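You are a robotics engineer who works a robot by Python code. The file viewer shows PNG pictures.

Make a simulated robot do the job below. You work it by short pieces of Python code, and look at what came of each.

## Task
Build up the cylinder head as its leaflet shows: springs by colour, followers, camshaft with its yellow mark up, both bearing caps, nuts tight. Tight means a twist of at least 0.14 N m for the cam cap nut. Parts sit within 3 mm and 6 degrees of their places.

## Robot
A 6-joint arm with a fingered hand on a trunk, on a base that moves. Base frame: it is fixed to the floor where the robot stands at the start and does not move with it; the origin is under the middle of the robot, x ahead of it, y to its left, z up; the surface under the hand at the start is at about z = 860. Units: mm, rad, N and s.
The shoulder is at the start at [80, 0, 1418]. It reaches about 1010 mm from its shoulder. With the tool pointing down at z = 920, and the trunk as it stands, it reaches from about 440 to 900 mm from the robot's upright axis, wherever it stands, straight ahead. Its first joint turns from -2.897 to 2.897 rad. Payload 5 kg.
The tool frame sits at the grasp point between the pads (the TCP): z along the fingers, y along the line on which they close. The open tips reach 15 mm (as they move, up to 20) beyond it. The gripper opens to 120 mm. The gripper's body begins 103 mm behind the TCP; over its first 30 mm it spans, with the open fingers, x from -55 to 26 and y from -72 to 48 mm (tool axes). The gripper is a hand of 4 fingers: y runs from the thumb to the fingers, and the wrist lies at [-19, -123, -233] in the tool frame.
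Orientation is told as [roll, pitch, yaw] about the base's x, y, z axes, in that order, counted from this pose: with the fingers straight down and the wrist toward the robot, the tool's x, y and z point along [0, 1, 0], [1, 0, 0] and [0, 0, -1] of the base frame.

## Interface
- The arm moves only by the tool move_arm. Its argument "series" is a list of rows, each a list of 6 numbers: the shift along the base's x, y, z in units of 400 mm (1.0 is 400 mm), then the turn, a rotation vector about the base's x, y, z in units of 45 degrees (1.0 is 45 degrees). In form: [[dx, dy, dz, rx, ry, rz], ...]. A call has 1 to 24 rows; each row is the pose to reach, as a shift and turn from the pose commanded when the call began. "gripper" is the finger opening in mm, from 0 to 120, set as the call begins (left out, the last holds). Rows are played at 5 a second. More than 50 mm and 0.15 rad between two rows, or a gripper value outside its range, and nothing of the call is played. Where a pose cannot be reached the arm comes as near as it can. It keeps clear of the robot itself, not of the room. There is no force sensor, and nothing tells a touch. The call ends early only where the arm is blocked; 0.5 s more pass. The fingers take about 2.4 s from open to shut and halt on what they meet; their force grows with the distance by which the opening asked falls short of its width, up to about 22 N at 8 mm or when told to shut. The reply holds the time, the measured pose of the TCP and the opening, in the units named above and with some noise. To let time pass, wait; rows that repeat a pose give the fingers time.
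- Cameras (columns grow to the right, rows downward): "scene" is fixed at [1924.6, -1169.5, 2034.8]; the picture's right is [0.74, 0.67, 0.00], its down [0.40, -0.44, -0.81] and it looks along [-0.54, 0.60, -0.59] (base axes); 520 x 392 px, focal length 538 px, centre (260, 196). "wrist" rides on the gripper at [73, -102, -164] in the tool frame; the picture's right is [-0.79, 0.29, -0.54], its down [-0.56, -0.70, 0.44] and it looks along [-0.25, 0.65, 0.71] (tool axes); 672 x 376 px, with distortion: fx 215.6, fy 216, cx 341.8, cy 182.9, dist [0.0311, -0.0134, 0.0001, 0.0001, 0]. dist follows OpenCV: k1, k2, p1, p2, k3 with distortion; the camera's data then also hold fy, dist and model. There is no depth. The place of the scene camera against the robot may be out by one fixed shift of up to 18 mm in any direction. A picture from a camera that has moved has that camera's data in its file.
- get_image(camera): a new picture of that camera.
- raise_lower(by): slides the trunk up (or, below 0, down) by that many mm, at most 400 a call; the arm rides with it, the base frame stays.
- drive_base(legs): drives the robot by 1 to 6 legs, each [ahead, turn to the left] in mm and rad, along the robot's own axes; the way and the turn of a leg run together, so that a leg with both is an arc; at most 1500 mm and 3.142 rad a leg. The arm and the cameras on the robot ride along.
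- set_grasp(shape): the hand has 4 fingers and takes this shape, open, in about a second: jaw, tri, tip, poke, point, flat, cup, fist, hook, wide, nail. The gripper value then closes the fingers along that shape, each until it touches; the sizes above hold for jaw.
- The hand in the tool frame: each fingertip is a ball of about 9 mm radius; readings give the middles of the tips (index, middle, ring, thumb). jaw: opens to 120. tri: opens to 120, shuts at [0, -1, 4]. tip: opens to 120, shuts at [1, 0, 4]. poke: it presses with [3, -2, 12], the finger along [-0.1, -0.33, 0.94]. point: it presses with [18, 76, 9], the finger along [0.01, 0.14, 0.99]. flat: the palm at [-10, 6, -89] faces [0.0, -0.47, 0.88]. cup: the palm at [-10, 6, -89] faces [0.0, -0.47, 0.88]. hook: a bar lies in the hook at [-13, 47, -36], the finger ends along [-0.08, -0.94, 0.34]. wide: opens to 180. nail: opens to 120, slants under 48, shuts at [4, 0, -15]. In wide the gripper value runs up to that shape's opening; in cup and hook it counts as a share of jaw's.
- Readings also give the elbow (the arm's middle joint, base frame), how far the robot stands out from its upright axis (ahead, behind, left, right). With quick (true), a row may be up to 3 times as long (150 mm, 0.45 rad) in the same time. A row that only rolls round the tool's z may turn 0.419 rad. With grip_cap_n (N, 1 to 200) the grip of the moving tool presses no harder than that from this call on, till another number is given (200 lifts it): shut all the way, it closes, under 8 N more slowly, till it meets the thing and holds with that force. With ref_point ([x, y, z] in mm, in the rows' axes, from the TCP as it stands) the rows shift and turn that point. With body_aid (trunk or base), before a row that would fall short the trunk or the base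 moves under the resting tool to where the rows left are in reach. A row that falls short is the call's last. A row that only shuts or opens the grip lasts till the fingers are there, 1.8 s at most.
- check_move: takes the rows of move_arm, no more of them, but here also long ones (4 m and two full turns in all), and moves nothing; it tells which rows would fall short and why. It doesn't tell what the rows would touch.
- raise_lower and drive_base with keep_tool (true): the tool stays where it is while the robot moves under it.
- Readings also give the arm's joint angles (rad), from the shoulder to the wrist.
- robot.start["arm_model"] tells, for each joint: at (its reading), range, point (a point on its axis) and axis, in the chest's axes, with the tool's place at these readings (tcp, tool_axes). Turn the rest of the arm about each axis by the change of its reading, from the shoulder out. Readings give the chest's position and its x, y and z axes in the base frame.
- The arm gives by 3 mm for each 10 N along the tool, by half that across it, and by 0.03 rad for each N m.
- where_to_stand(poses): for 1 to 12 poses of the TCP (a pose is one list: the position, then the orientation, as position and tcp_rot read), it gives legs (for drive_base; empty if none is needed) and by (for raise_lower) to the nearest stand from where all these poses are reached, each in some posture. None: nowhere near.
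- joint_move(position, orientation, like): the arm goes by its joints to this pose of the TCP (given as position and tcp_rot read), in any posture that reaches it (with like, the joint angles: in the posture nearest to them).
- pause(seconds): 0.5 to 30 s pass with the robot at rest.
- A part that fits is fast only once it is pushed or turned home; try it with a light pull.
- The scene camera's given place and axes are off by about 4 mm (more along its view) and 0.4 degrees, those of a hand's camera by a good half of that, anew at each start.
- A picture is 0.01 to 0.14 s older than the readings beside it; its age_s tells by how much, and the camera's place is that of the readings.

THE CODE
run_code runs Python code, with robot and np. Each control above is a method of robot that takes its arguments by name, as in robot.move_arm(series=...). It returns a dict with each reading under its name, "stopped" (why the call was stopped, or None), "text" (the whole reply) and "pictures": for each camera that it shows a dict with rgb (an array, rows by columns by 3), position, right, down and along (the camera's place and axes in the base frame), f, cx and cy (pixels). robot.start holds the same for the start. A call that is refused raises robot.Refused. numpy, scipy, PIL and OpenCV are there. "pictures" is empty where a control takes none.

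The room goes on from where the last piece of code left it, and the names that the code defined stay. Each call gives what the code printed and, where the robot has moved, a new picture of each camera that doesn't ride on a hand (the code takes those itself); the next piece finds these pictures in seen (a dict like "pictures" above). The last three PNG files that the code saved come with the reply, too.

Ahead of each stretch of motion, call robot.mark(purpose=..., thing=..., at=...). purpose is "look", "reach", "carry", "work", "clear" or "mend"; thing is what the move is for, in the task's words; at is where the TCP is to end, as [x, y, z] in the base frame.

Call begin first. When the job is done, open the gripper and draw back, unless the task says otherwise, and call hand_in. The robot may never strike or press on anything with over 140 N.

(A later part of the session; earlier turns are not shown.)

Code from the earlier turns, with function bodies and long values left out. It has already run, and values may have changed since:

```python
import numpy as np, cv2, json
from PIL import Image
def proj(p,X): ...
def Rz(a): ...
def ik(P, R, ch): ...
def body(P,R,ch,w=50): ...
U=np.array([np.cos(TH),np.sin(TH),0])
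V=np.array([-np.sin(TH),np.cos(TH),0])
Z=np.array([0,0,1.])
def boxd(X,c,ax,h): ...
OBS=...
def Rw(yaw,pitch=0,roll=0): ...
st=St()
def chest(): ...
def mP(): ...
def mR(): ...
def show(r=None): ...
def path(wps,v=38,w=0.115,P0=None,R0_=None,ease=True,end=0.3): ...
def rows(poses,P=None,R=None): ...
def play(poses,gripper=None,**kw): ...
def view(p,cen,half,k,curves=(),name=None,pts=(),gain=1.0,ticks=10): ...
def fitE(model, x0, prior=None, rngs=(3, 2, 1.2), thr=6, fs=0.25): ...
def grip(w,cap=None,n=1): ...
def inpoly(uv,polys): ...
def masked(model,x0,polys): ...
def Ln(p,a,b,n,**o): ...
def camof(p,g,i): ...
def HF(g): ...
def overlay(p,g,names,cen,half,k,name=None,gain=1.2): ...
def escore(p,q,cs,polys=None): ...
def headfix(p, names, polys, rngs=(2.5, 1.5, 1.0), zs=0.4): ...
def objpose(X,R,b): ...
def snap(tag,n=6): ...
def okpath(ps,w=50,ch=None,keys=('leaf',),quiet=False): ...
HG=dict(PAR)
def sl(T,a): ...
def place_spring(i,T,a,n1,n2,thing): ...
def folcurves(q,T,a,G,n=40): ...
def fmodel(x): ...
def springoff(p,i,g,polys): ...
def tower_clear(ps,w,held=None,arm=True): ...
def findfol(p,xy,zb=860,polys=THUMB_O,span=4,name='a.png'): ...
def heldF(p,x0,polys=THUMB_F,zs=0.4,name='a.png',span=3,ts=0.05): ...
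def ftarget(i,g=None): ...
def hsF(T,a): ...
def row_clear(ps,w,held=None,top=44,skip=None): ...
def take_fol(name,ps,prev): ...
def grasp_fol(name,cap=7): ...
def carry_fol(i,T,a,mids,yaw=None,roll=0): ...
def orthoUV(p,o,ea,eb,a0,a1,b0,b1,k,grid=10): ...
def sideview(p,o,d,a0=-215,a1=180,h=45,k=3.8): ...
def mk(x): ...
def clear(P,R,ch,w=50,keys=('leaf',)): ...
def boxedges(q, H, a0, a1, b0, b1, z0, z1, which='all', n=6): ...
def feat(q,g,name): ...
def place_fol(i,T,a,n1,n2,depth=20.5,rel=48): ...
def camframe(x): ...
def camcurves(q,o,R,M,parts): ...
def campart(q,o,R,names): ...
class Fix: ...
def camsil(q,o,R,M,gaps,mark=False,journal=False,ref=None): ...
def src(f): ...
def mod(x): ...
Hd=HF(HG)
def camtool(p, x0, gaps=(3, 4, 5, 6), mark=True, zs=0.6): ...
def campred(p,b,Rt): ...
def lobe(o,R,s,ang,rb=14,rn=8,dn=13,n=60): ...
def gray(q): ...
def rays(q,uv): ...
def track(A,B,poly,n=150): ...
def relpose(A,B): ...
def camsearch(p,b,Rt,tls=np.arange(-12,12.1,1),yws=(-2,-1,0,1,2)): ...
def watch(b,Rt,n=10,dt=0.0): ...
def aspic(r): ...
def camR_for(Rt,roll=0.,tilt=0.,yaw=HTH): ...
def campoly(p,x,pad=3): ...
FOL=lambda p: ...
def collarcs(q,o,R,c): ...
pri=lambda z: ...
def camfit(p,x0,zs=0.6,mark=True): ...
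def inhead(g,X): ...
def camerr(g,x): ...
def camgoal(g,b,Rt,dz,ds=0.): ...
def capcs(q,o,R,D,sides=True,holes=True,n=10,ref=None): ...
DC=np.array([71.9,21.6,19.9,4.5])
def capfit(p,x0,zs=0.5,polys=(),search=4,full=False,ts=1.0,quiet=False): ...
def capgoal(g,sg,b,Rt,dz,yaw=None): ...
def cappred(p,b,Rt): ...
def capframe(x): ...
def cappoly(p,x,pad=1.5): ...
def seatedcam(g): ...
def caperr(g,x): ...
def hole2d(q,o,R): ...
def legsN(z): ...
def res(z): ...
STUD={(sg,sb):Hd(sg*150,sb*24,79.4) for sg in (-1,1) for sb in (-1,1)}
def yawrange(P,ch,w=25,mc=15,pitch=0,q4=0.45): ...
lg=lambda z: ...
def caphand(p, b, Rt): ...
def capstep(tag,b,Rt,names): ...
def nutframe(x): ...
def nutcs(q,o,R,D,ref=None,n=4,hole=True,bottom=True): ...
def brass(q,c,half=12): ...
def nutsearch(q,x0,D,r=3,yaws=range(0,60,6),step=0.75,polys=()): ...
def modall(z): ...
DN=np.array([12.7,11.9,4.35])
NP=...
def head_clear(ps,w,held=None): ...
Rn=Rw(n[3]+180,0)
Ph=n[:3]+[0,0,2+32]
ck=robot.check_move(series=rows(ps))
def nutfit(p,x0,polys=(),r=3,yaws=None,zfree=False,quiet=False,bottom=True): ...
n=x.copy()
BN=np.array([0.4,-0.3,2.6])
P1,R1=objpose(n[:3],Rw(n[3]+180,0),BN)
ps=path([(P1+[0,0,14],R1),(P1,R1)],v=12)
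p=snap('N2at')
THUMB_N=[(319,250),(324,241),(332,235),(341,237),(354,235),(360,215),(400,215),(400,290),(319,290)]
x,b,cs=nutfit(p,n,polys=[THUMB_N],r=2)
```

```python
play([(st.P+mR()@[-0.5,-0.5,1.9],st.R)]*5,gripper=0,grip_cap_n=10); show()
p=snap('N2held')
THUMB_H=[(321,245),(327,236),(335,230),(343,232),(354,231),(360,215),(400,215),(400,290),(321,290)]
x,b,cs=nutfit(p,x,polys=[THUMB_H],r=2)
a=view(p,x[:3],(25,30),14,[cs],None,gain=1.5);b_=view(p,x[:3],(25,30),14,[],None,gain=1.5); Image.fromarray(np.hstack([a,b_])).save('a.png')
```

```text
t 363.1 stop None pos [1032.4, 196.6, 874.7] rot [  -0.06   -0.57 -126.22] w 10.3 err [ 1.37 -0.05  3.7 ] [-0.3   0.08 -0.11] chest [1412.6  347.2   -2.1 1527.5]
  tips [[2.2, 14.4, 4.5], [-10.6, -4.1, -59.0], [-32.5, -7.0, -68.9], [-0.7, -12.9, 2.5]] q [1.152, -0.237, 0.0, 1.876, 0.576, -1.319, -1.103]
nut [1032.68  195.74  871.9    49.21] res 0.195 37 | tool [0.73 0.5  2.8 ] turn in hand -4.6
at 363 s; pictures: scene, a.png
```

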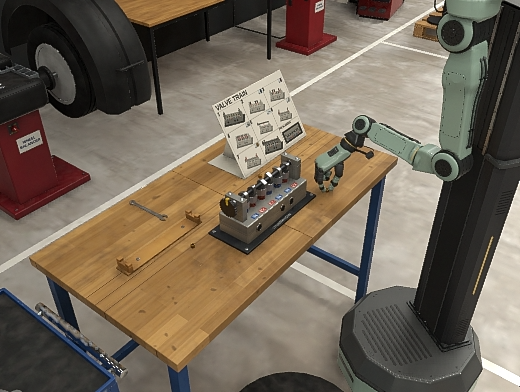

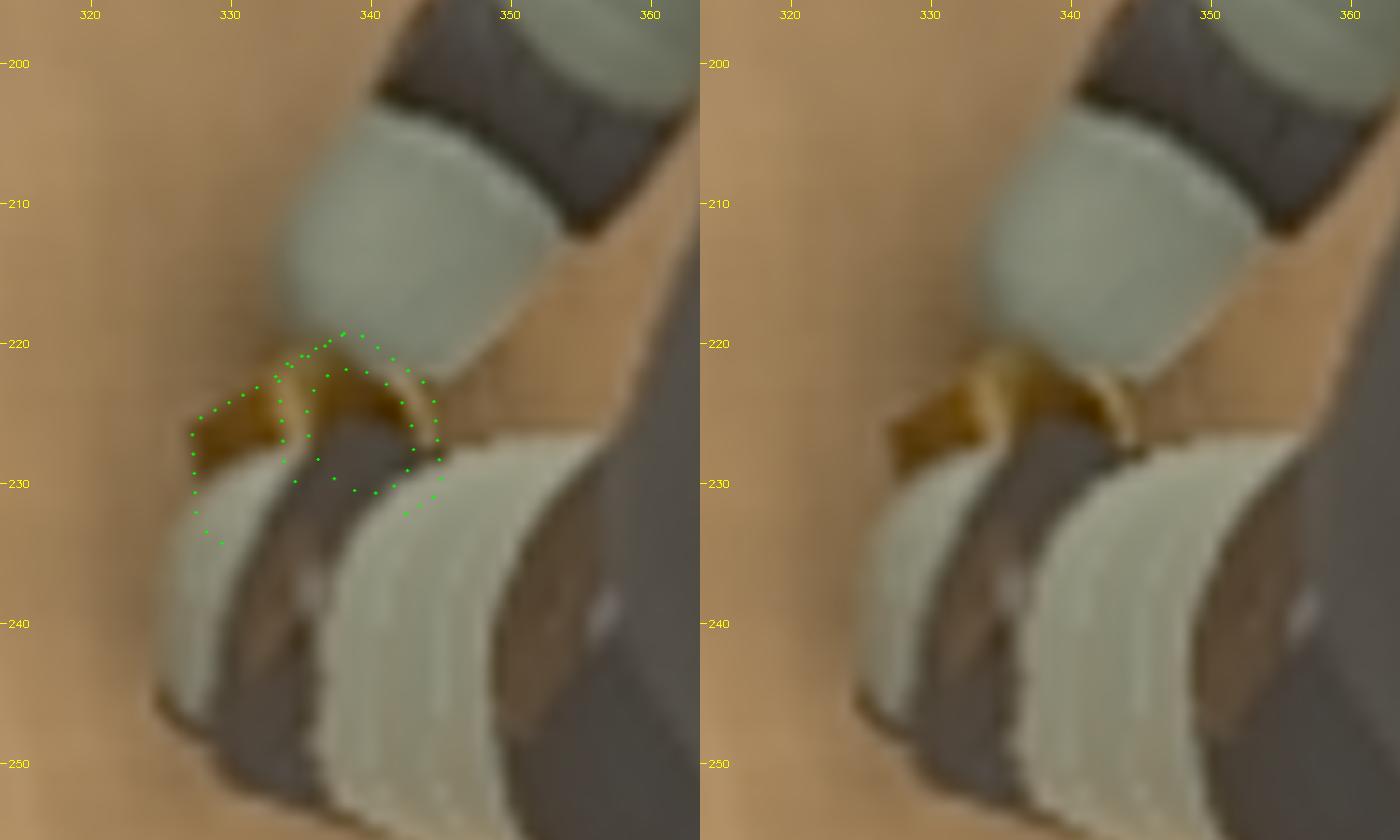

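```python
PI={q['tag']:q for q in st.pics}
Image.fromarray(cv2.resize(p['rgb'],None,fx=2,fy=2,interpolation=cv2.INTER_CUBIC)).save('a.png')
HAND_N=[(319,250),(332,228),(336,200),(350,165),(400,118),(430,118),(672,170),(672,376),(570,376),(480,290),(445,235),(385,285),(345,275),(319,262)]
for t in ('N2hover','N2at','N2held'):
    q=PI[t]; g=headfix(q,['W+','L6','L5','L4','L3','L2','L1'],[HAND_N],rngs=(3,2,1.5,1.0),zs=3)
    print(t,'TCP above bench by the head',round(q['P'][2]-(g['hz']-85.7),2),'read',round(q['P'][2]-860,2),'cmd',round(q['cP'][2]-860,2))
overlay(q,g,['W+','L6','L5','L4','L3','L2','L1'],(330,100),(150,100),4,'b.png')
```

```text
res [('N2hover', 103, 0.23)]
head [953.57, -61.36, 945.83, 4.01]
N2hover TCP above bench by the head 47.37 read 47.5 cmd 45.9
res [('N2at', 88, 0.2)]
head [953.39, -61.15, 945.29, 3.95]
N2at TCP above bench by the head 15.51 read 15.1 cmd 12.9
res [('N2held', 87, 0.21)]
head [953.0, -60.96, 945.53, 3.93]
N2held TCP above bench by the head 14.87 read 14.7 cmd 11.0
at 363 s; pictures: a.png, b.png
```

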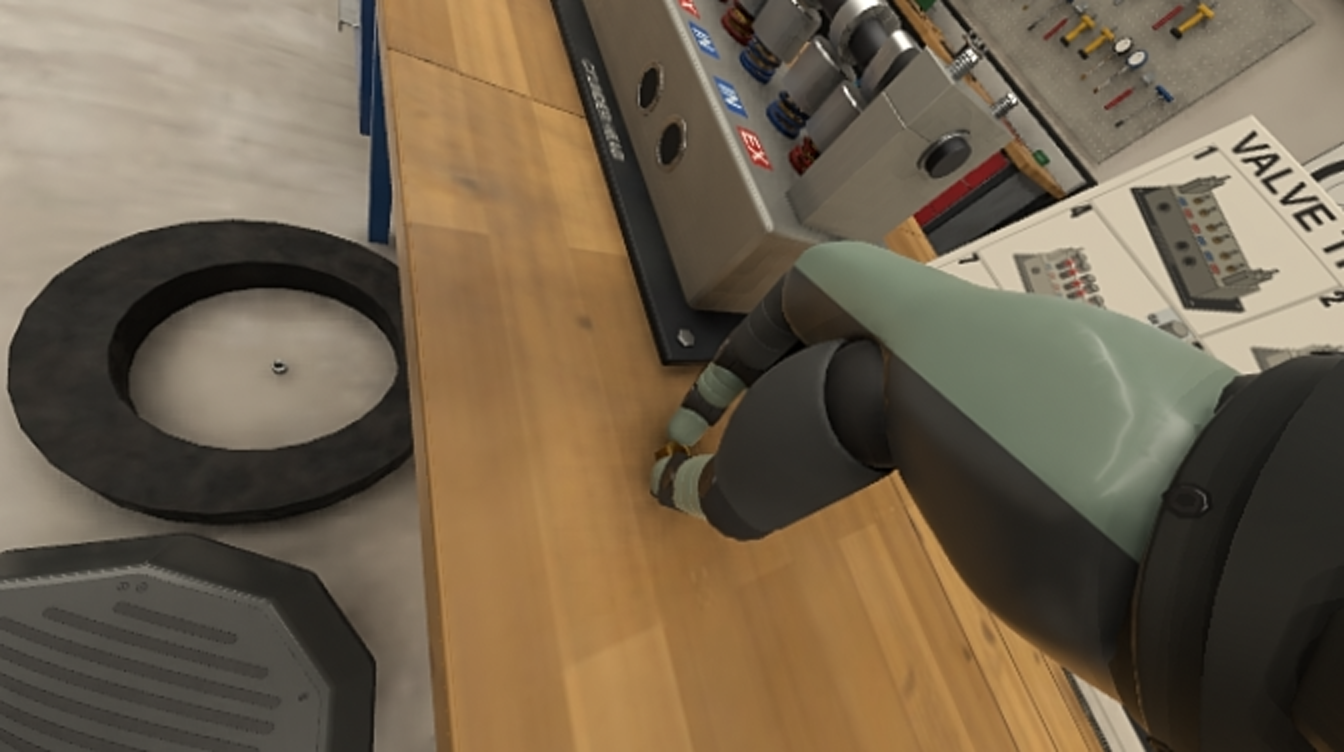

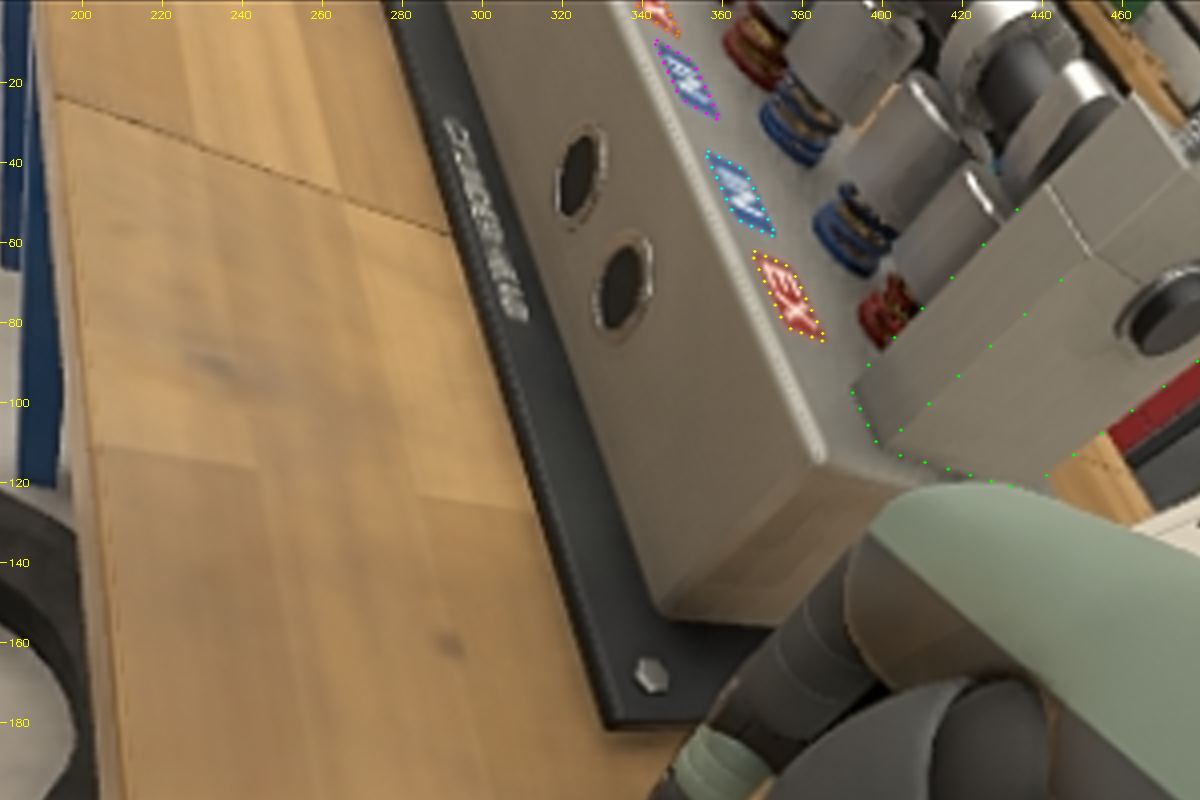

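```python
robot.mark(purpose='carry',thing='cam cap nut',at=[float(a) for a in Hd(150,24,94)])
bN=b.copy()
play([(st.P+[0,0,z],st.R) for z in (5,12,20,28)]); show()
p=snap('N2up')
a=view(PI['N2held'],(338,227),(25,30),14,[],None,gain=1.5);b_=view(p,(338,227),(25,30),14,[],None,gain=1.5); Image.fromarray(np.hstack([a,b_])).save('a.png')
```

```text
t 364.3 stop None pos [1032.5, 199.0, 902.4] rot [  -0.06   -0.23 -126.17] w 10.0 err [1.47 2.35 3.4 ] [-0.02 -0.13 -0.05] chest [1412.6  347.4   -2.1 1527.5]
  tips [[2.2, 14.4, 4.5], [-10.5, -2.9, -68.7], [-32.8, -6.1, -77.2], [-0.7, -12.9, 2.5]] q [1.15, -0.237, 0.0, 1.955, 0.562, -1.388, -1.058]
at 364 s; pictures: scene, a.png
```

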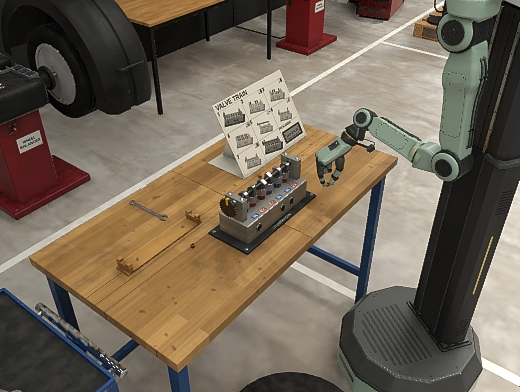

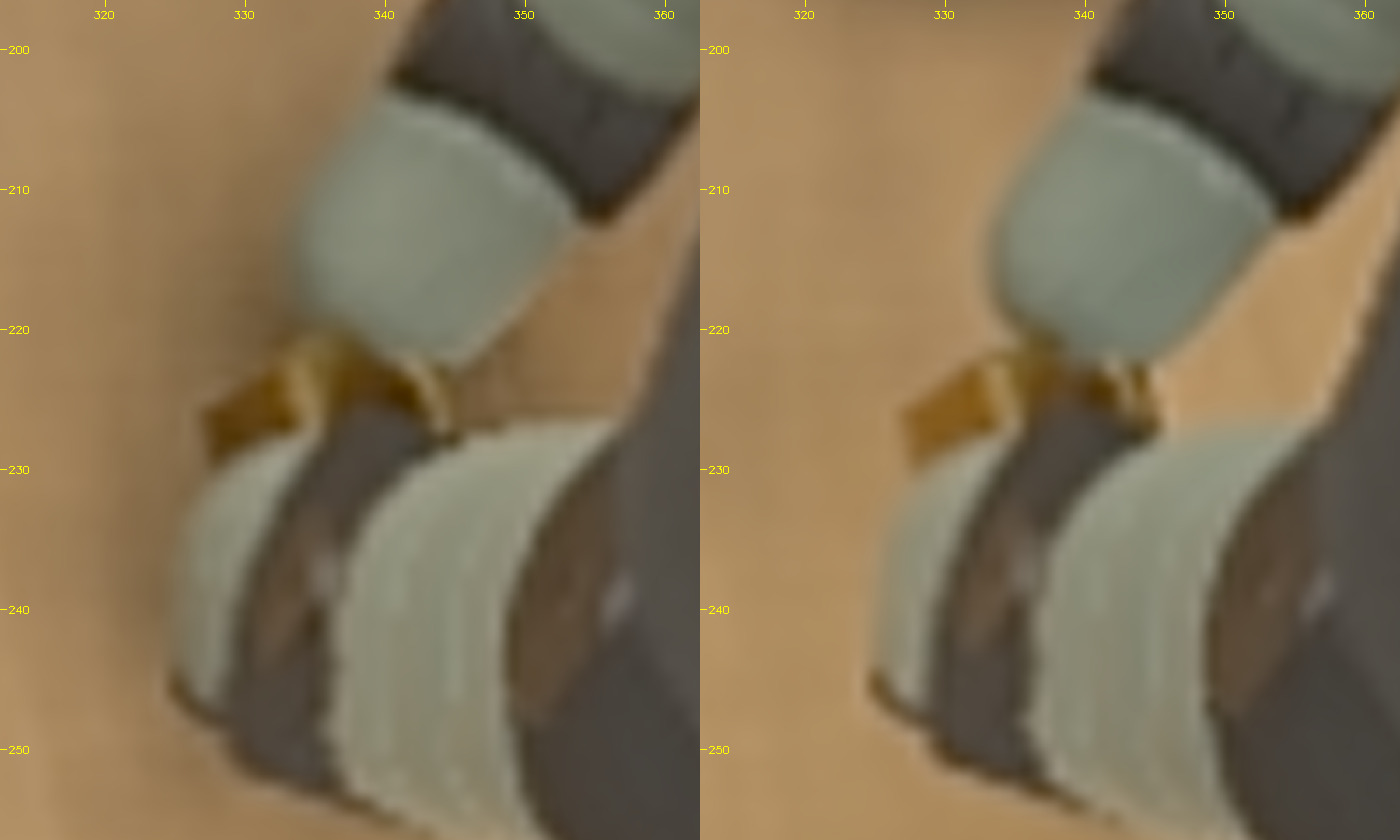

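```python
ch=chest()
for k,v in STUD.items(): print(k,yawrange(v+[0,0,20],ch),yawrange(v+[0,0,14],ch))
bN=np.array([0.73,0.5,2.9])
def nutgoal(g,k,b,yaw,dz):   # nut bottom dz above the stud top
    return objpose(HF(g)(k[0]*150,k[1]*24,87.7+DN[1]+dz),Rw(yaw,0),b)
KS=(1,1); Y0=272
P1,R1=nutgoal(HG,KS,bN,Y0,10)
ps=path([(st.P+[0,0,110],Rw(245)),(P1+[32,50,14],Rw(262)),(P1+[0,0,7],R1),(P1,R1)],v=36)
heldN=np.array([[0.7,0.5,9,8.0]])
print(okpath(ps,12),head_clear(ps,12,heldN))
play(ps); show()
p=snap('N2over')
Image.fromarray(cv2.resize(p['rgb'],None,fx=2,fy=2,interpolation=cv2.INTER_CUBIC)).save('a.png')
view(p,(325,235),(40,40),12,[],'b.png',gain=1.4)
```

```text
(-1, -1) (229, 655, [(114, 324)]) (229, 655, [(114, 324)])
(-1, 1) (232, 622, [(137, 347)]) (232, 622, [(132, 347)])
(1, -1) (203, 493, [(133, 278)]) (203, 493, [(133, 278)])
(1, 1) (205, 448, [(140, 275)]) (205, 448, [(135, 275)])
rows 10 clear -999 q4min 1.91 q6min -1.98 maxdq 0.14
False [34, 37, 52, 52, 50, 44, 29, 16, 9, 0]
t 366.8 stop None pos [966.7, 90.1, 1057.6] rot [ -0.11   0.4  -88.12] w 9.9 err [2.69 1.97 2.4 ] [ 0.38  0.   -0.17] chest [1412.7  347.6   -2.1 1527.6]
  tips [[2.2, 14.4, 4.5], [-10.5, -2.9, -68.7], [-32.8, -6.1, -77.2], [-0.7, -12.9, 2.5]] q [0.883, 0.225, 0.0, 1.922, 0.691, -1.953, -1.115]
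at 367 s; pictures: scene, a.png, b.png
```

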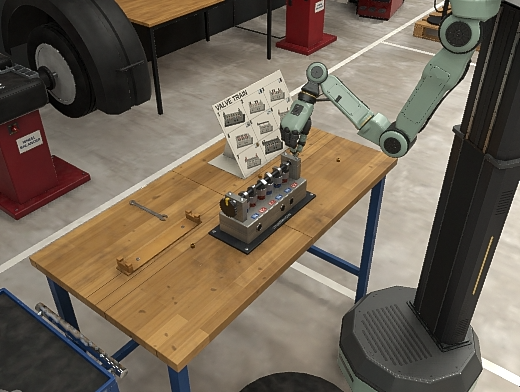

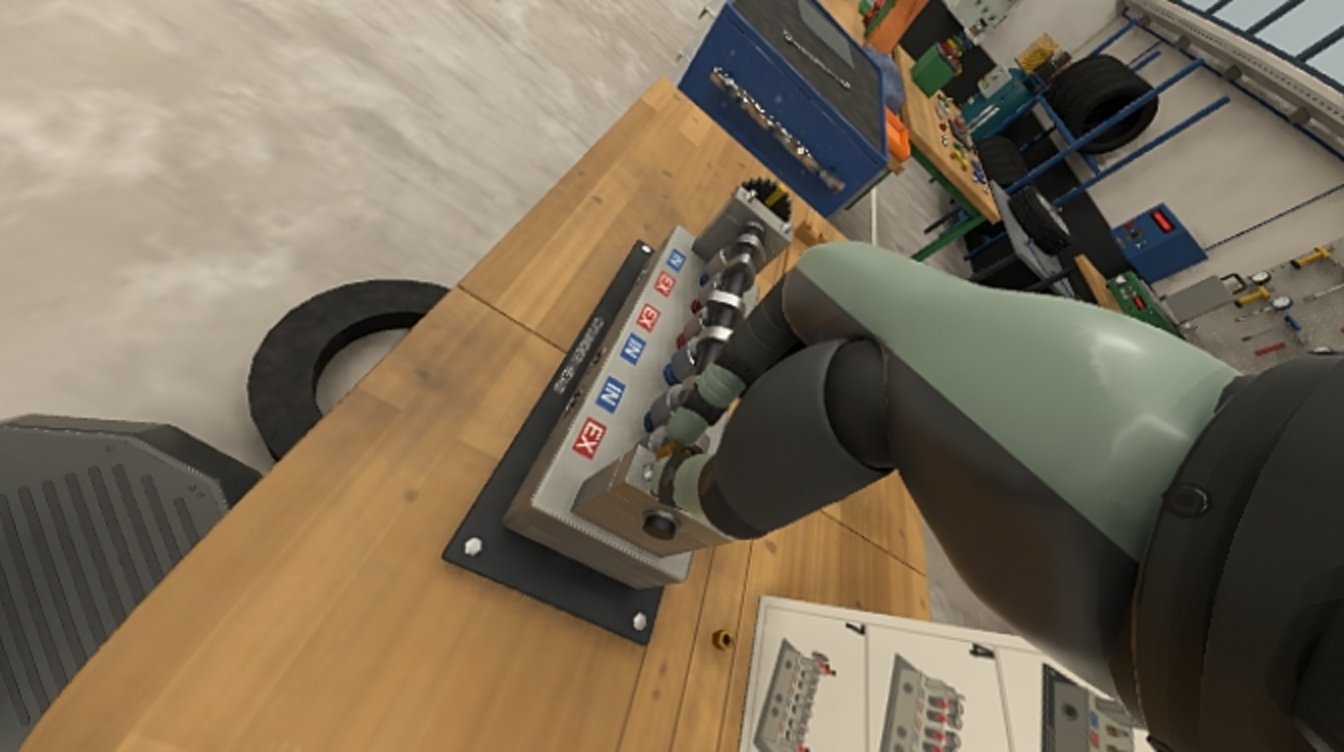

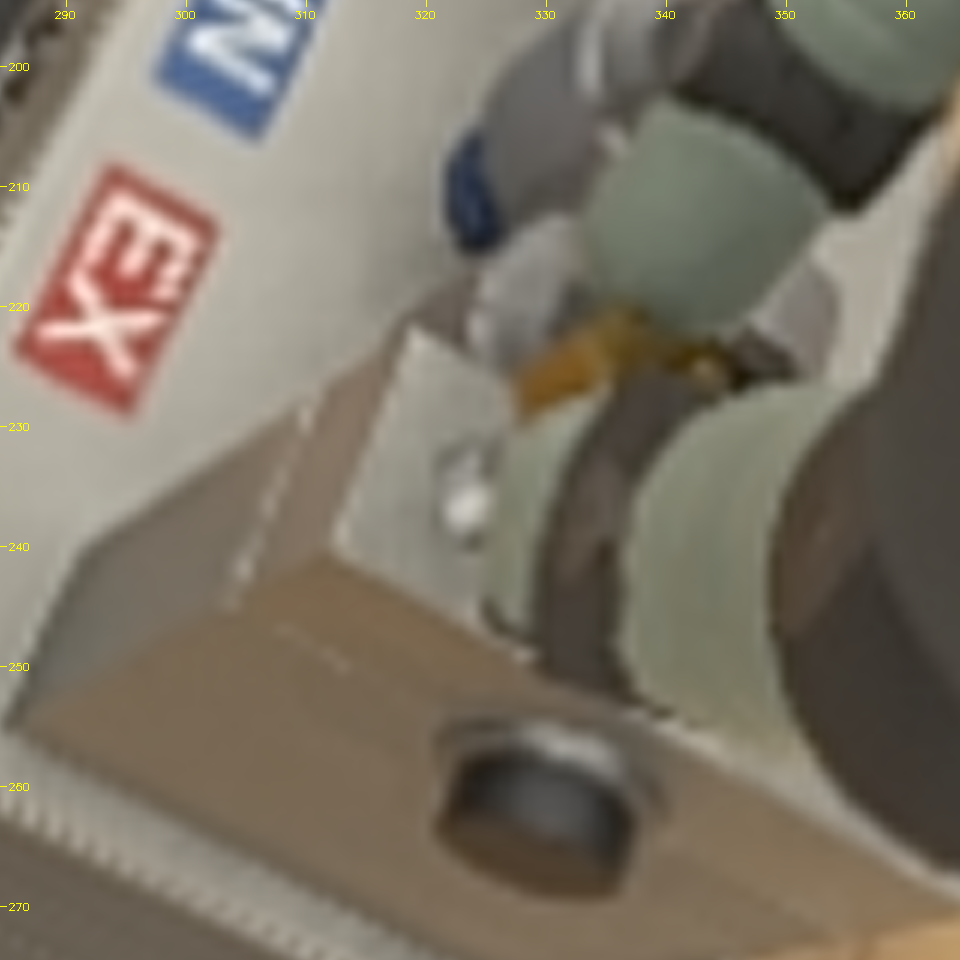

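```python
_feat1=feat
def feat(q,g,name):
    if name[0]=='K':
        sg=-1 if name[1]=='-' else 1; H=HF(g); z=g['ht']+DC[2]; c=[H(sg*150+a*DC[1]/2,b*DC[0]/2,z) for a,b in ((-1,-1),(-1,1),(1,1),(1,-1))]
        return [Ln(q,c[i],c[(i+1)%4],14 if i%2==0 else 6) for i in range(4)]
    return _feat1(q,g,name)
def nuterr(g,k,p,b):
    e=inhead(g,p['P']+p['R']@(b+[0,0,DN[1]]))-[k[0]*150,k[1]*24,87.7]; print('  nut bottom - stud top (s,b,z)',e.round(2)); return e
ALL=['W+','W-','K+','K-','L6','L5','L4','L3','L2','L1']
def hfix(p,names=ALL,extra=(),zs=0.6): return headfix(p,names,campoly(p,seatedcam(HG),pad=1)[1:][1:]+[HAND_N]+FOL(p)+list(extra),rngs=(3,2,1.5,1.0),zs=zs)
g=hfix(p); e=nuterr(g,KS,p,bN)
q=camof(p,g,p['id'])
view(p,(325,235),(45,45),11,[np.concatenate([c[1] for n in ALL for c in feat(q,g,n)]),np.concatenate([c[1] for c in feat(q,g,'S++')]),np.concatenate([c[1] for c in nutcs(p,*nutframe(np.r_[p['P']+p['R']@bN,272-4.6]),DN)])],'b.png',gain=1.4)
overlay(p,g,ALL,(345,150),(75,75),6,'a.png')
```

```text
res [('N2over', 189, 0.2)]
head [953.19, -60.56, 945.97, 4.04]
  nut bottom - stud top (s,b,z) [-1.09  0.78  9.13]
at 367 s; pictures: b.png, a.png
```

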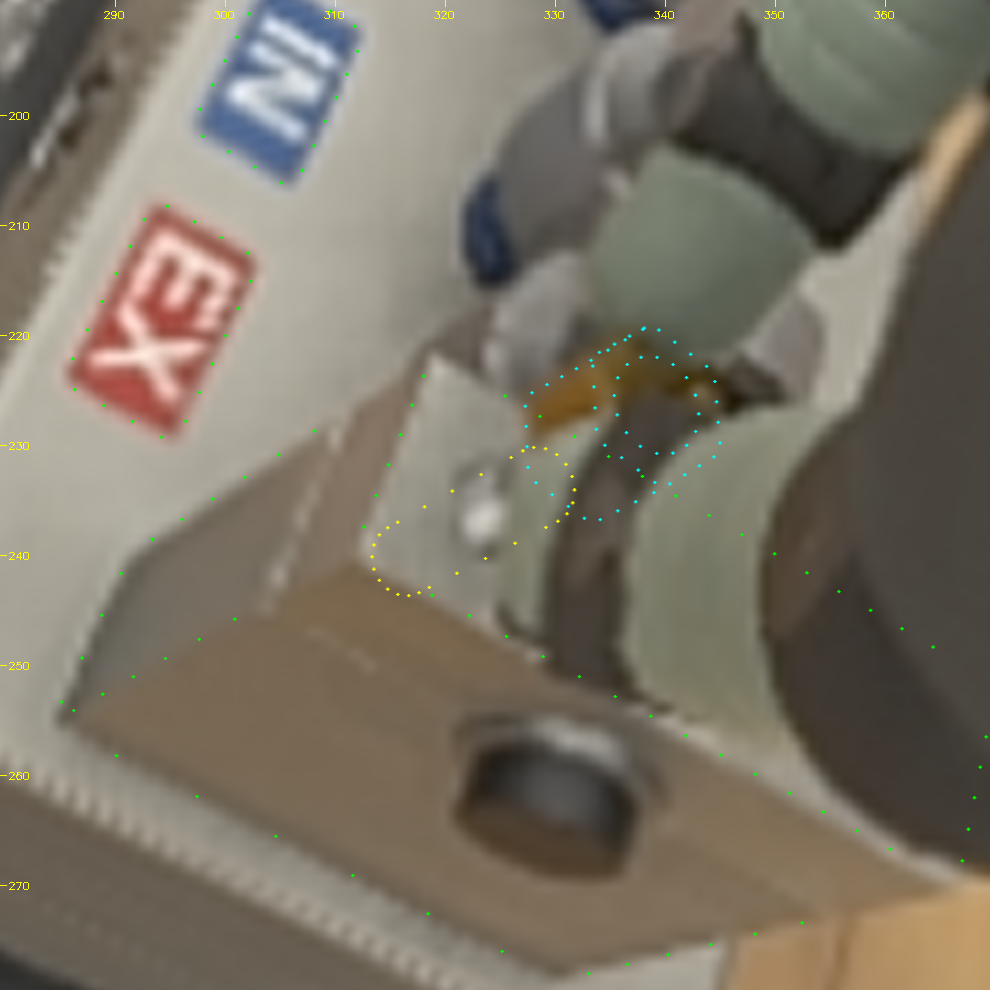

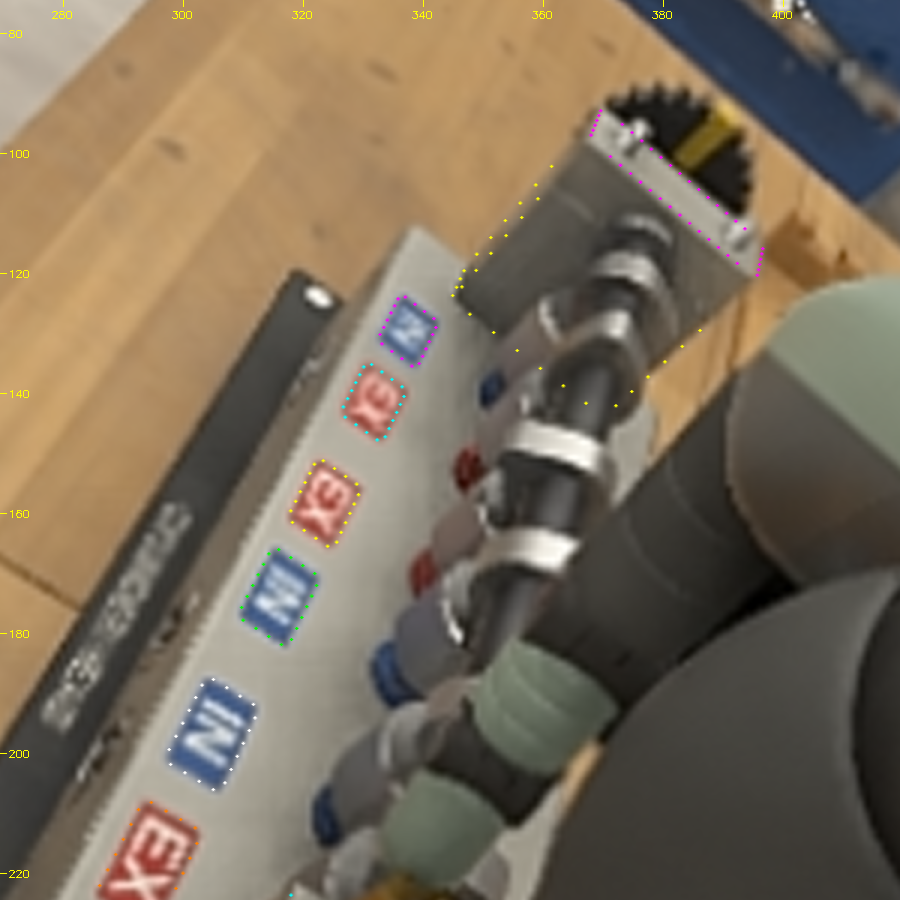

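```python
def hmove(g,e,dz):   # shift that takes out the offset e and leaves the nut dz above the stud top
    H=HF(g); return H(-e[0],-e[1],dz-e[2])-H(0,0,0)
def nutview(p,g,k,b,name='b.png',turn=0.):
    q=camof(p,g,p['id']); hy=np.degrees(np.arctan2(p['R'][1,1],p['R'][0,1])); sn='S'+('+' if k[0]>0 else '-')+('+' if k[1]>0 else '-')
    cs=[np.concatenate([c[1] for n in ALL[:4] for c in feat(q,g,n)]),feat(q,g,sn)[2][1],np.concatenate([c[1] for c in nutcs(p,*nutframe(np.r_[p['P']+p['R']@b,hy+turn]),DN)])]
    a=view(p,(332,230),(26,28),13,cs,None,gain=1.5); b_=view(p,(332,230),(26,28),13,[],None,gain=1.5); Image.fromarray(np.hstack([a,b_])).save(name)
d=hmove(g,e,2.0)
play([(st.P+d*[1,1,f],st.R) for f in (0.35,0.75,1)]); show()
p=snap('N2low'); g=hfix(p); e=nuterr(g,KS,p,bN); nutview(p,g,KS,bN,turn=-4.6)
```

```text
t 367.7 stop None pos [964.9, 90.3, 1050.6] rot [ -0.29   0.17 -88.12] w 9.9 err [1.74 1.13 2.53] [ 0.14  0.17 -0.17] chest [1412.6  347.4   -2.1 1527.5]
  tips [[2.2, 14.4, 4.5], [-10.5, -2.9, -68.7], [-32.8, -6.1, -77.2], [-0.7, -12.9, 2.5]] q [0.888, 0.218, 0.0, 1.906, 0.688, -1.934, -1.136]
res [('N2low', 186, 0.2)]
head [953.36, -61.32, 946.37, 4.01]
  nut bottom - stud top (s,b,z) [-0.04 -1.23  1.73]
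at 368 s; pictures: scene, b.png
```

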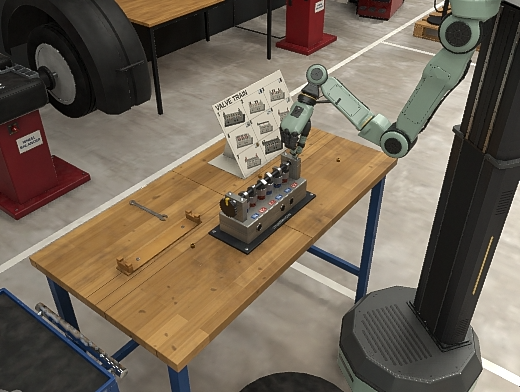

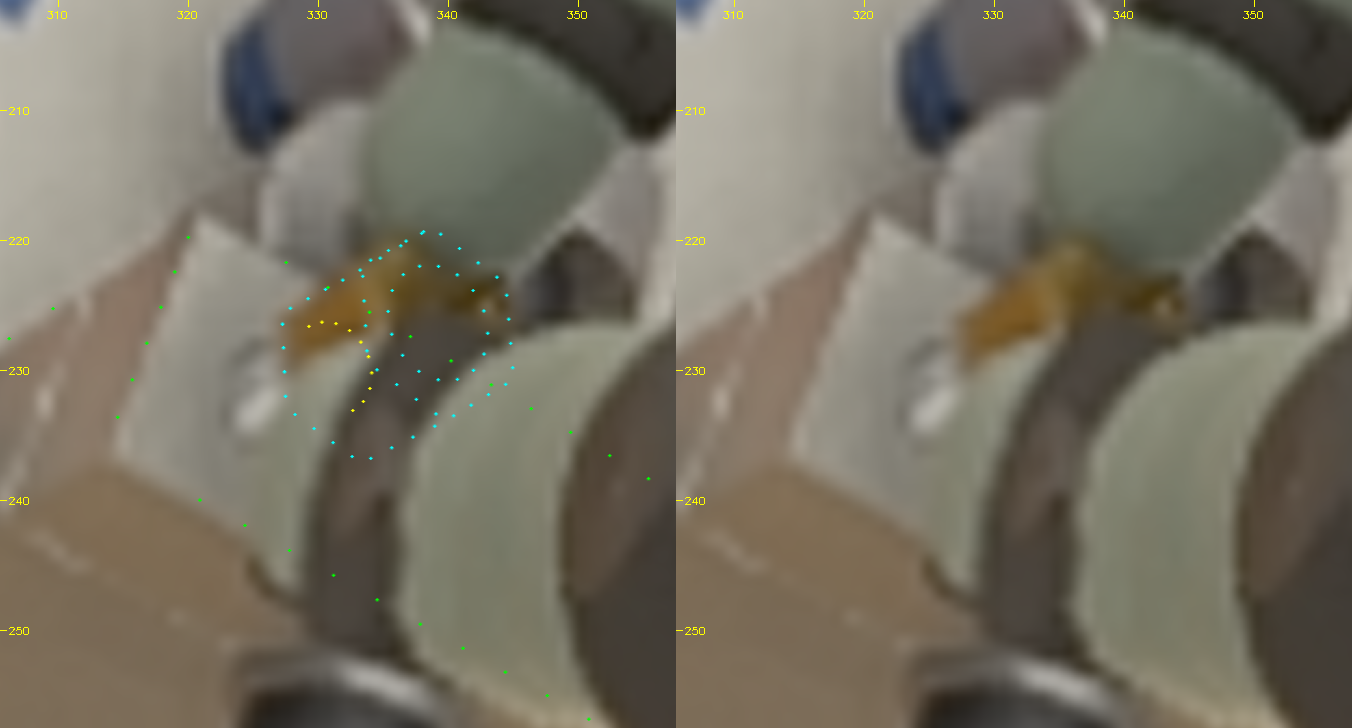

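```python
d=hmove(g,e*[1,0.85,1],-3.0)
play([(st.P+d*[1,1,f],st.R) for f in (0.1,0.4,0.7,1)]); show()
p=snap('N2in'); g=hfix(p); e=nuterr(g,KS,p,bN); nutview(p,g,KS,bN,turn=-4.6)
```

```text
t 368.7 stop None pos [965.0, 91.3, 1045.5] rot [ -0.17   0.17 -88.12] w 9.8 err [0.8  2.02 2.16] [ 0.14  0.05 -0.17] chest [1412.5  347.6   -2.1 1527.5]
  tips [[1.8, 12.7, 5.3], [-10.5, -2.9, -68.7], [-32.8, -6.1, -77.2], [-0.7, -12.9, 2.5]] q [0.888, 0.211, 0.0, 1.899, 0.686, -1.925, -1.145]
res [('N2in', 190, 0.19)]
head [952.3, -60.96, 946.41, 3.98]
  nut bottom - stud top (s,b,z) [ 0.53 -0.09 -3.41]
at 369 s; pictures: scene, b.png
```

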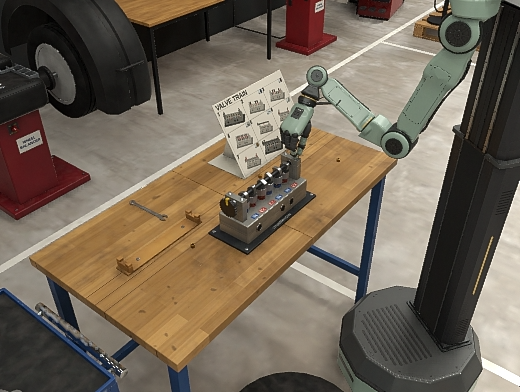

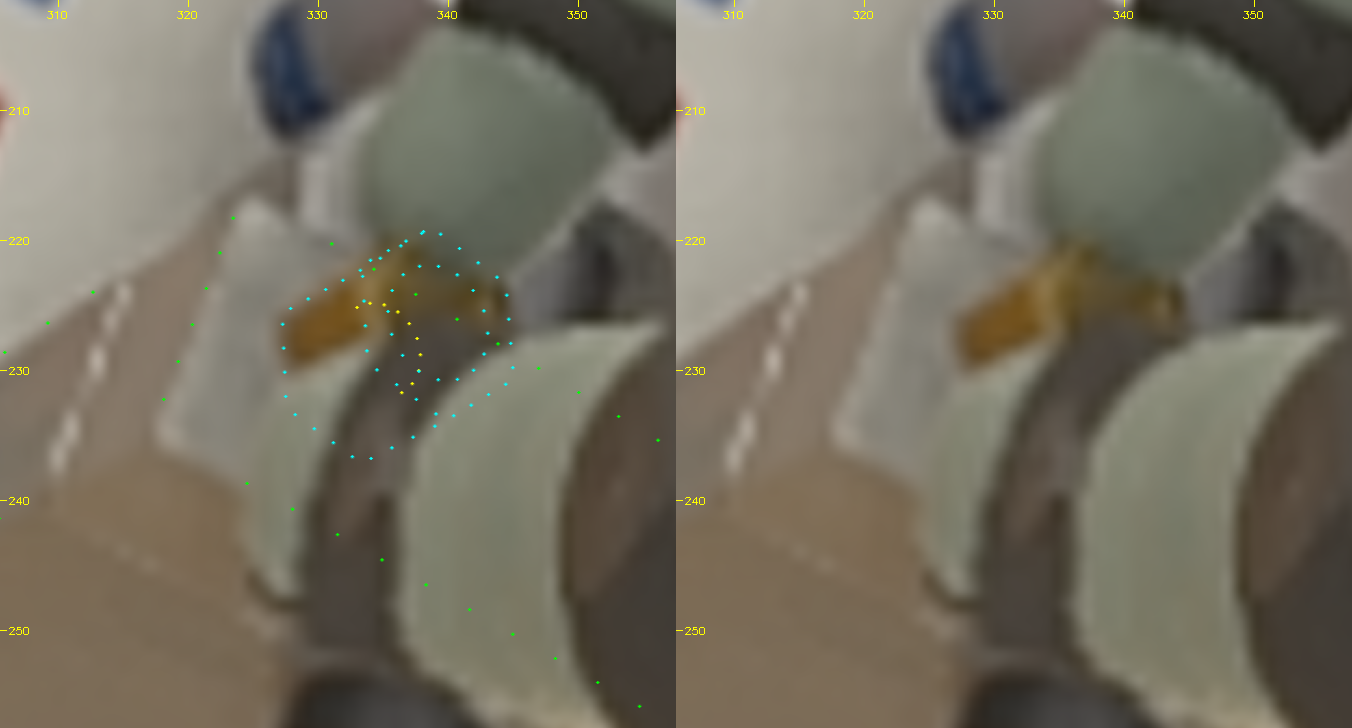

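```python
e0=e.copy(); cP0=st.P.copy()
d=hmove(g,e*[0.6,0.6,1],e[2]-3.0)
play([(st.P+d*[1,1,f],st.R) for f in (0.4,0.75,1)]); show()
p=snap('N2in2'); g=hfix(p); e=nuterr(g,KS,p,bN); nutview(p,g,KS,bN,turn=-4.6)
```

```text
t 369.5 stop None pos [966.0, 90.8, 1043.5] rot [ -0.29   0.17 -88.12] w 10.4 err [1.73 1.84 3.16] [ 0.14  0.17 -0.17] chest [1414.5  347.6   -2.1 1527.5]
  tips [[2.0, 13.0, 3.5], [-10.5, -2.9, -68.7], [-32.8, -6.1, -77.2], [0.6, -13.8, 3.4]] q [0.887, 0.209, 0.0, 1.897, 0.684, -1.92, -1.147]
res [('N2in2', 184, 0.2)]
head [953.68, -60.27, 945.83, 4.03]
  nut bottom - stud top (s,b,z) [-0.65 -0.45 -4.83]
at 369 s; pictures: scene, b.png
```

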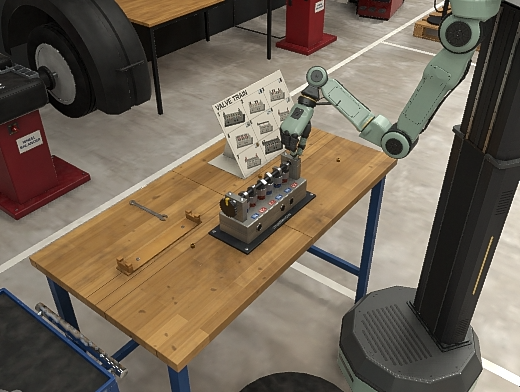

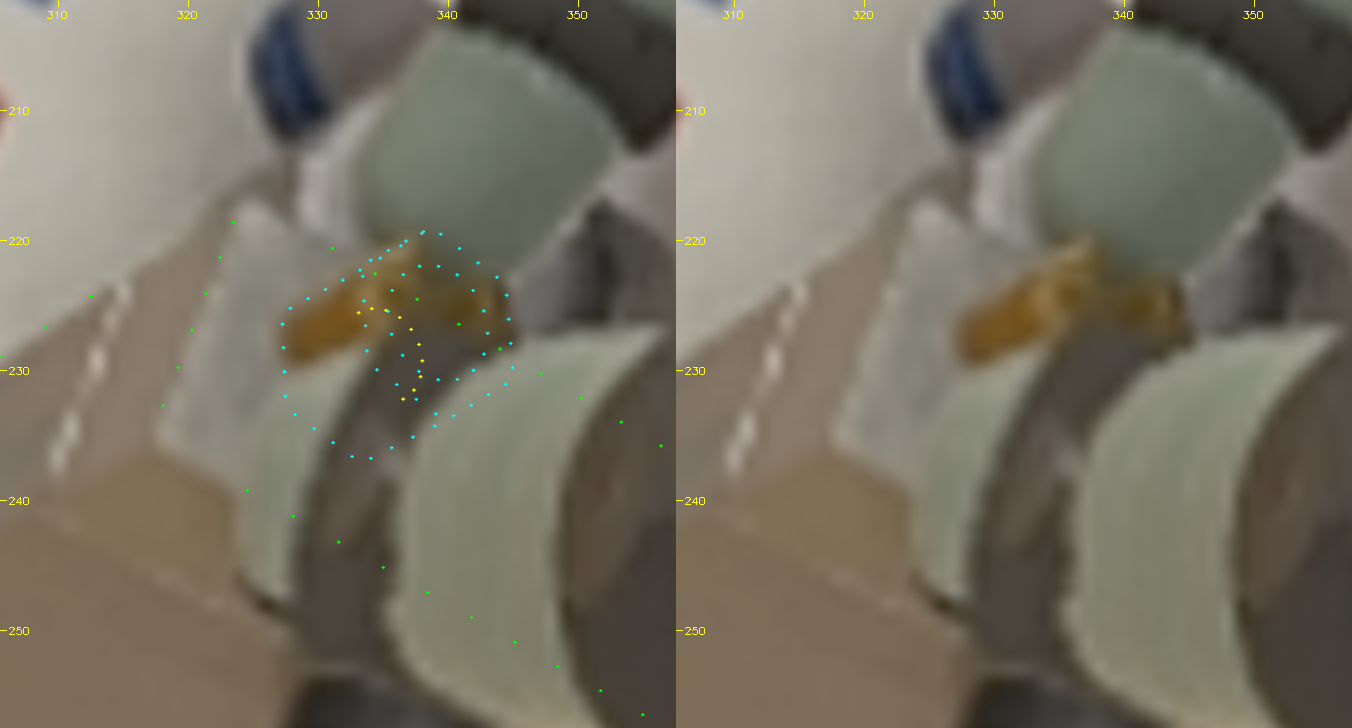

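```python
robot.mark(purpose='work',thing='cam cap nut',at=[float(a) for a in mP()])
def hyaw(R): return np.degrees(np.arctan2(R[1,1],R[0,1]))%360
def twist(deg,dz=0.,b=None,step=8.0,shift=(0,0,0)):
    b=bN if b is None else b; n=int(np.ceil(abs(deg)/step))+2; w=np.ones(n); w[[0,-1]]=0.4; w[[1,-2]]=0.8
    while abs(deg)/w.sum()>step: n+=1; w=np.ones(n); w[[0,-1]]=0.4; w[[1,-2]]=0.8
    f=np.cumsum(w)/w.sum(); c=st.P+st.R@b; out=[]
    for t in f:
        R=Rz(np.radians(deg*t))@st.R; out.append((c-R@b+[0,0,dz*t]+np.array(shift)*t,R))
    return out
ps=twist(-120,-0.2); print(okpath(ps,12),min(head_clear(ps,12)))
play(ps); show()
p=snap('N2t1'); g=hfix(p); e=nuterr(g,KS,p,bN); nutview(p,g,KS,bN,turn=-4.6)
Image.fromarray(cv2.resize(p['rgb'],None,fx=2,fy=2,interpolation=cv2.INTER_CUBIC)).save('a.png')
```

```text
rows 17 clear 75 q4min 1.9 q6min -1.89 maxdq 0.16
True -7
t 373.2 stop None pos [968.1, 91.2, 1043.6] rot [  0.34  -0.06 151.89] w 9.9 err [2.3  2.3  3.46] [-0.38  0.29 -0.16] chest [1414.2  347.3   -2.1 1527.4]
  tips [[2.2, 13.6, 5.3], [-10.9, -3.0, -70.0], [-32.8, -6.1, -77.2], [0.0, -12.8, 2.9]] q [0.368, 0.056, 0.0, 2.094, -0.606, -1.805, 0.916]
res [('N2t1', 111, 0.19)]
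head [952.82, -60.04, 945.43, 3.93]
  nut bottom - stud top (s,b,z) [-0.58  0.73 -4.33]
at 373 s; pictures: scene, b.png, a.png
```

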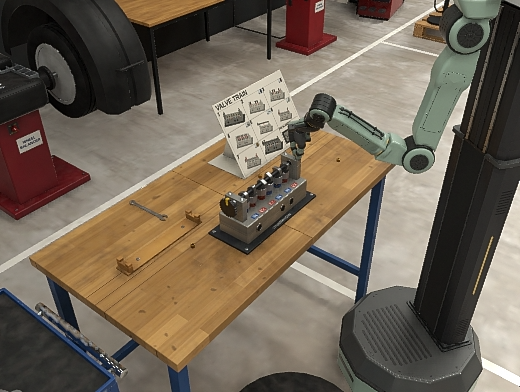

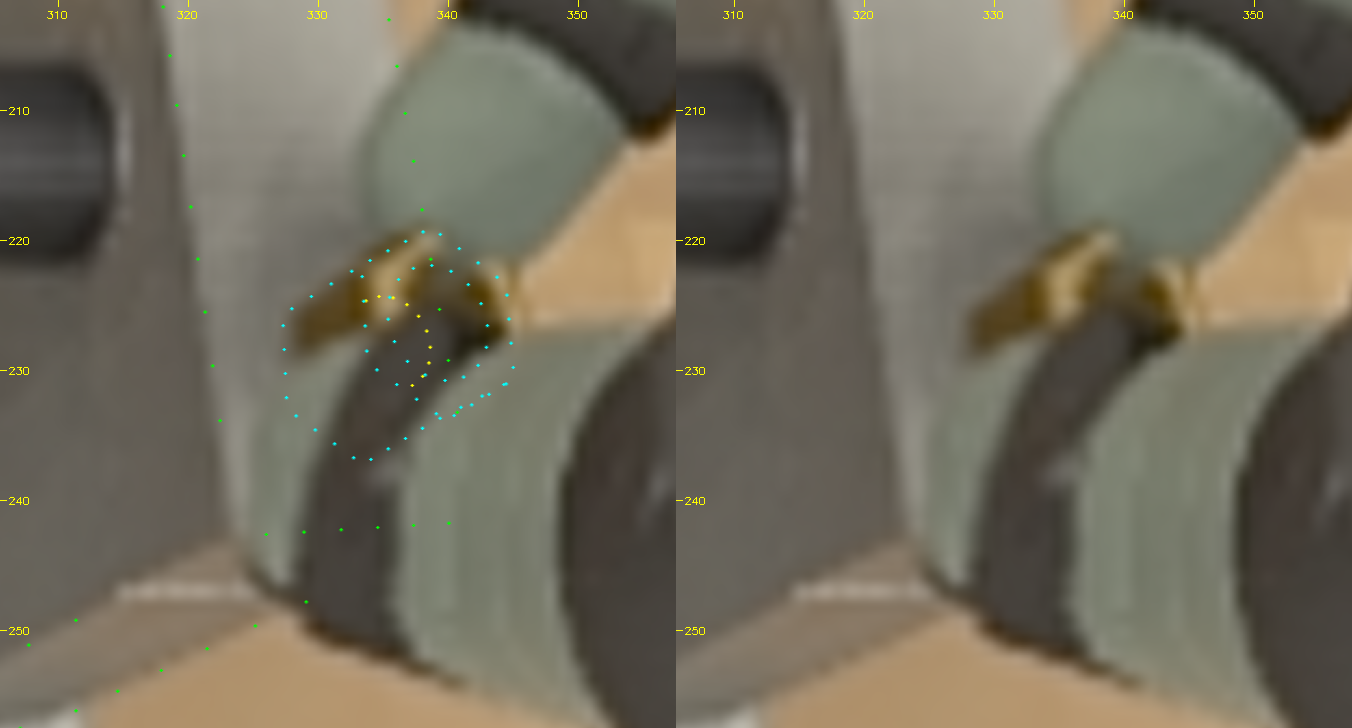

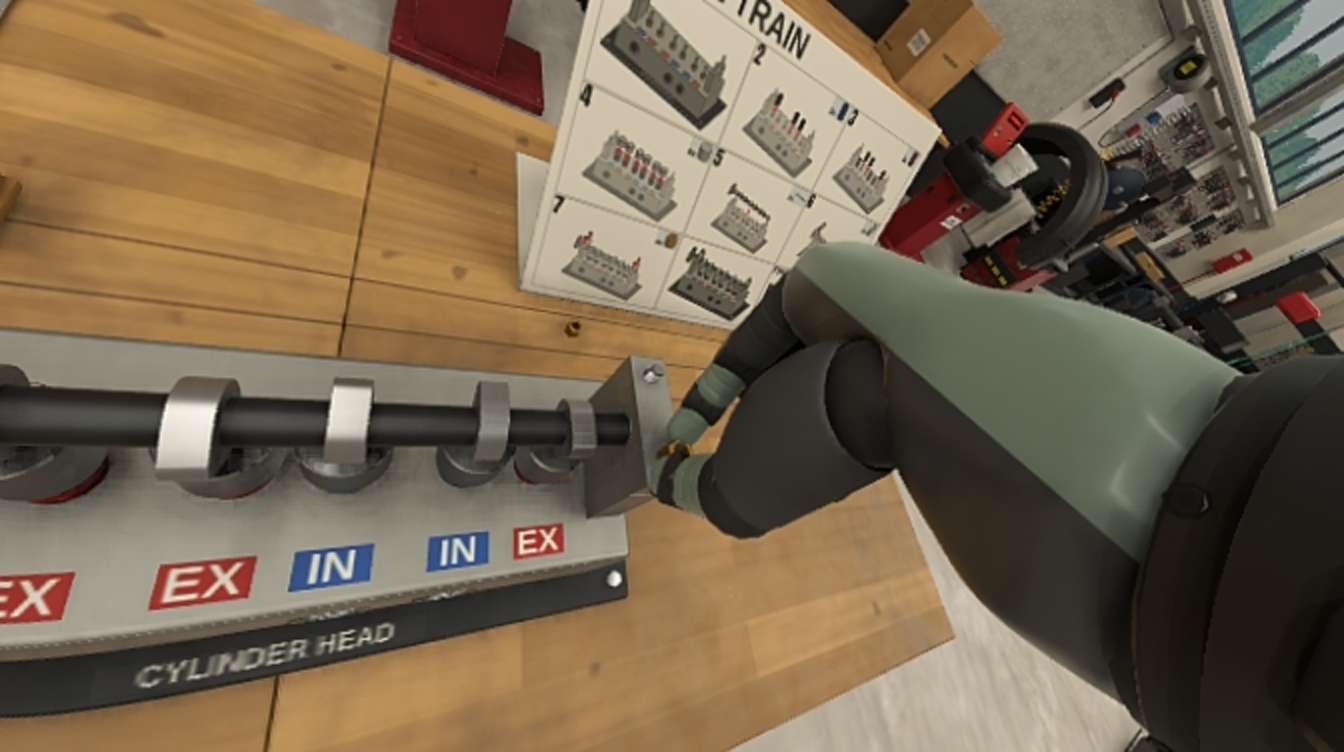

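```python
grip(25); show()
p=snap('N2o1'); g=hfix(p)
def nutonstud(p,g,k,polys,z0=None,yaw0=None,free=0.0,name='b.png'):
    H=HF(g); best=None
    for z in (np.arange(-1,9.1,0.5) if z0 is None else [z0]):
        for yw in (range(0,60,4) if yaw0 is None else [yaw0]):
            x=np.r_[H(k[0]*150,k[1]*24,79.4+DN[1]+z),yw]; cs=nutcs(p,*nutframe(x),DN,n=3); X=np.concatenate([c[1] for c in cs]); m=~inpoly(proj(p,X),polys)
            sc=escore(p,p,[(c[1],c[2]) for c in cs])[m].mean()
            if best is None or sc>best[0]: best=(sc,z,yw,x)
    X=lambda d:np.r_[H(k[0]*150+(d[2] if free else 0),k[1]*24+(d[3] if free else 0),79.4+DN[1]+d[0]),d[1]]
    d0=[best[1],best[2]]+([0,0] if free else [])
    mod=masked(lambda d:nutcs(p,*nutframe(X(d)),DN,ref=best[3],n=5),d0,polys)
    d,res,n_=fitE(mod,d0,(lambda d:d[2:]*0.25/free) if free else None,rngs=(1.5,1.0,1.0)); x=X(d); b=p['R'].T@(x[:3]-p['P'])
    print('  nut gap over cap',d[0].round(2),'angle',round(d[1]%60,1),'off',d[2:].round(2),'res',round(res,2),n_,'| tool',b.round(2),'in hand',round((d[1]-hyaw(p['R'])+30)%60-30,1))
    if name:
        u=proj(p,x[:3]-[0,0,4])[0]; a=view(p,u,(22,24),15,[np.concatenate([c[1] for c in mod(d)])],None,gain=1.5); b_=view(p,u,(22,24),15,[],None,gain=1.5); Image.fromarray(np.hstack([a,b_])).save(name)
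    return x,b,d
x,b,d=nutonstud(p,g,KS,[THUMB_N],free=0.5,name='a.png'); x,b,d=nutonstud(p,g,KS,[THUMB_N])
```

```text
t 374.7 stop None pos [966.3, 89.4, 1042.7] rot [ -0.29   0.06 151.89] w 25.2 err [0.5  0.5  2.56] [ 0.13 -0.1  -0.16] chest [1412.   347.9   -2.1 1528.2]
  tips [[1.0, 21.8, 5.4], [-11.2, -6.0, -59.1], [-32.6, -7.7, -66.5], [0.1, -21.8, 3.6]] q [0.367, 0.058, 0.0, 2.089, -0.607, -1.812, 0.915]
res [('N2o1', 112, 0.19)]
head [950.42, -60.88, 945.19, 4.01]
  nut gap over cap 5.27 angle 41.4 off [-0.18  0.09] res 0.19 70 | tool [0.35 2.46 0.94] in hand 9.5
  nut gap over cap 4.97 angle 42.2 off [] res 0.2 69 | tool [0.25 2.63 1.24] in hand 10.3
at 375 s; pictures: scene, a.png, b.png
```

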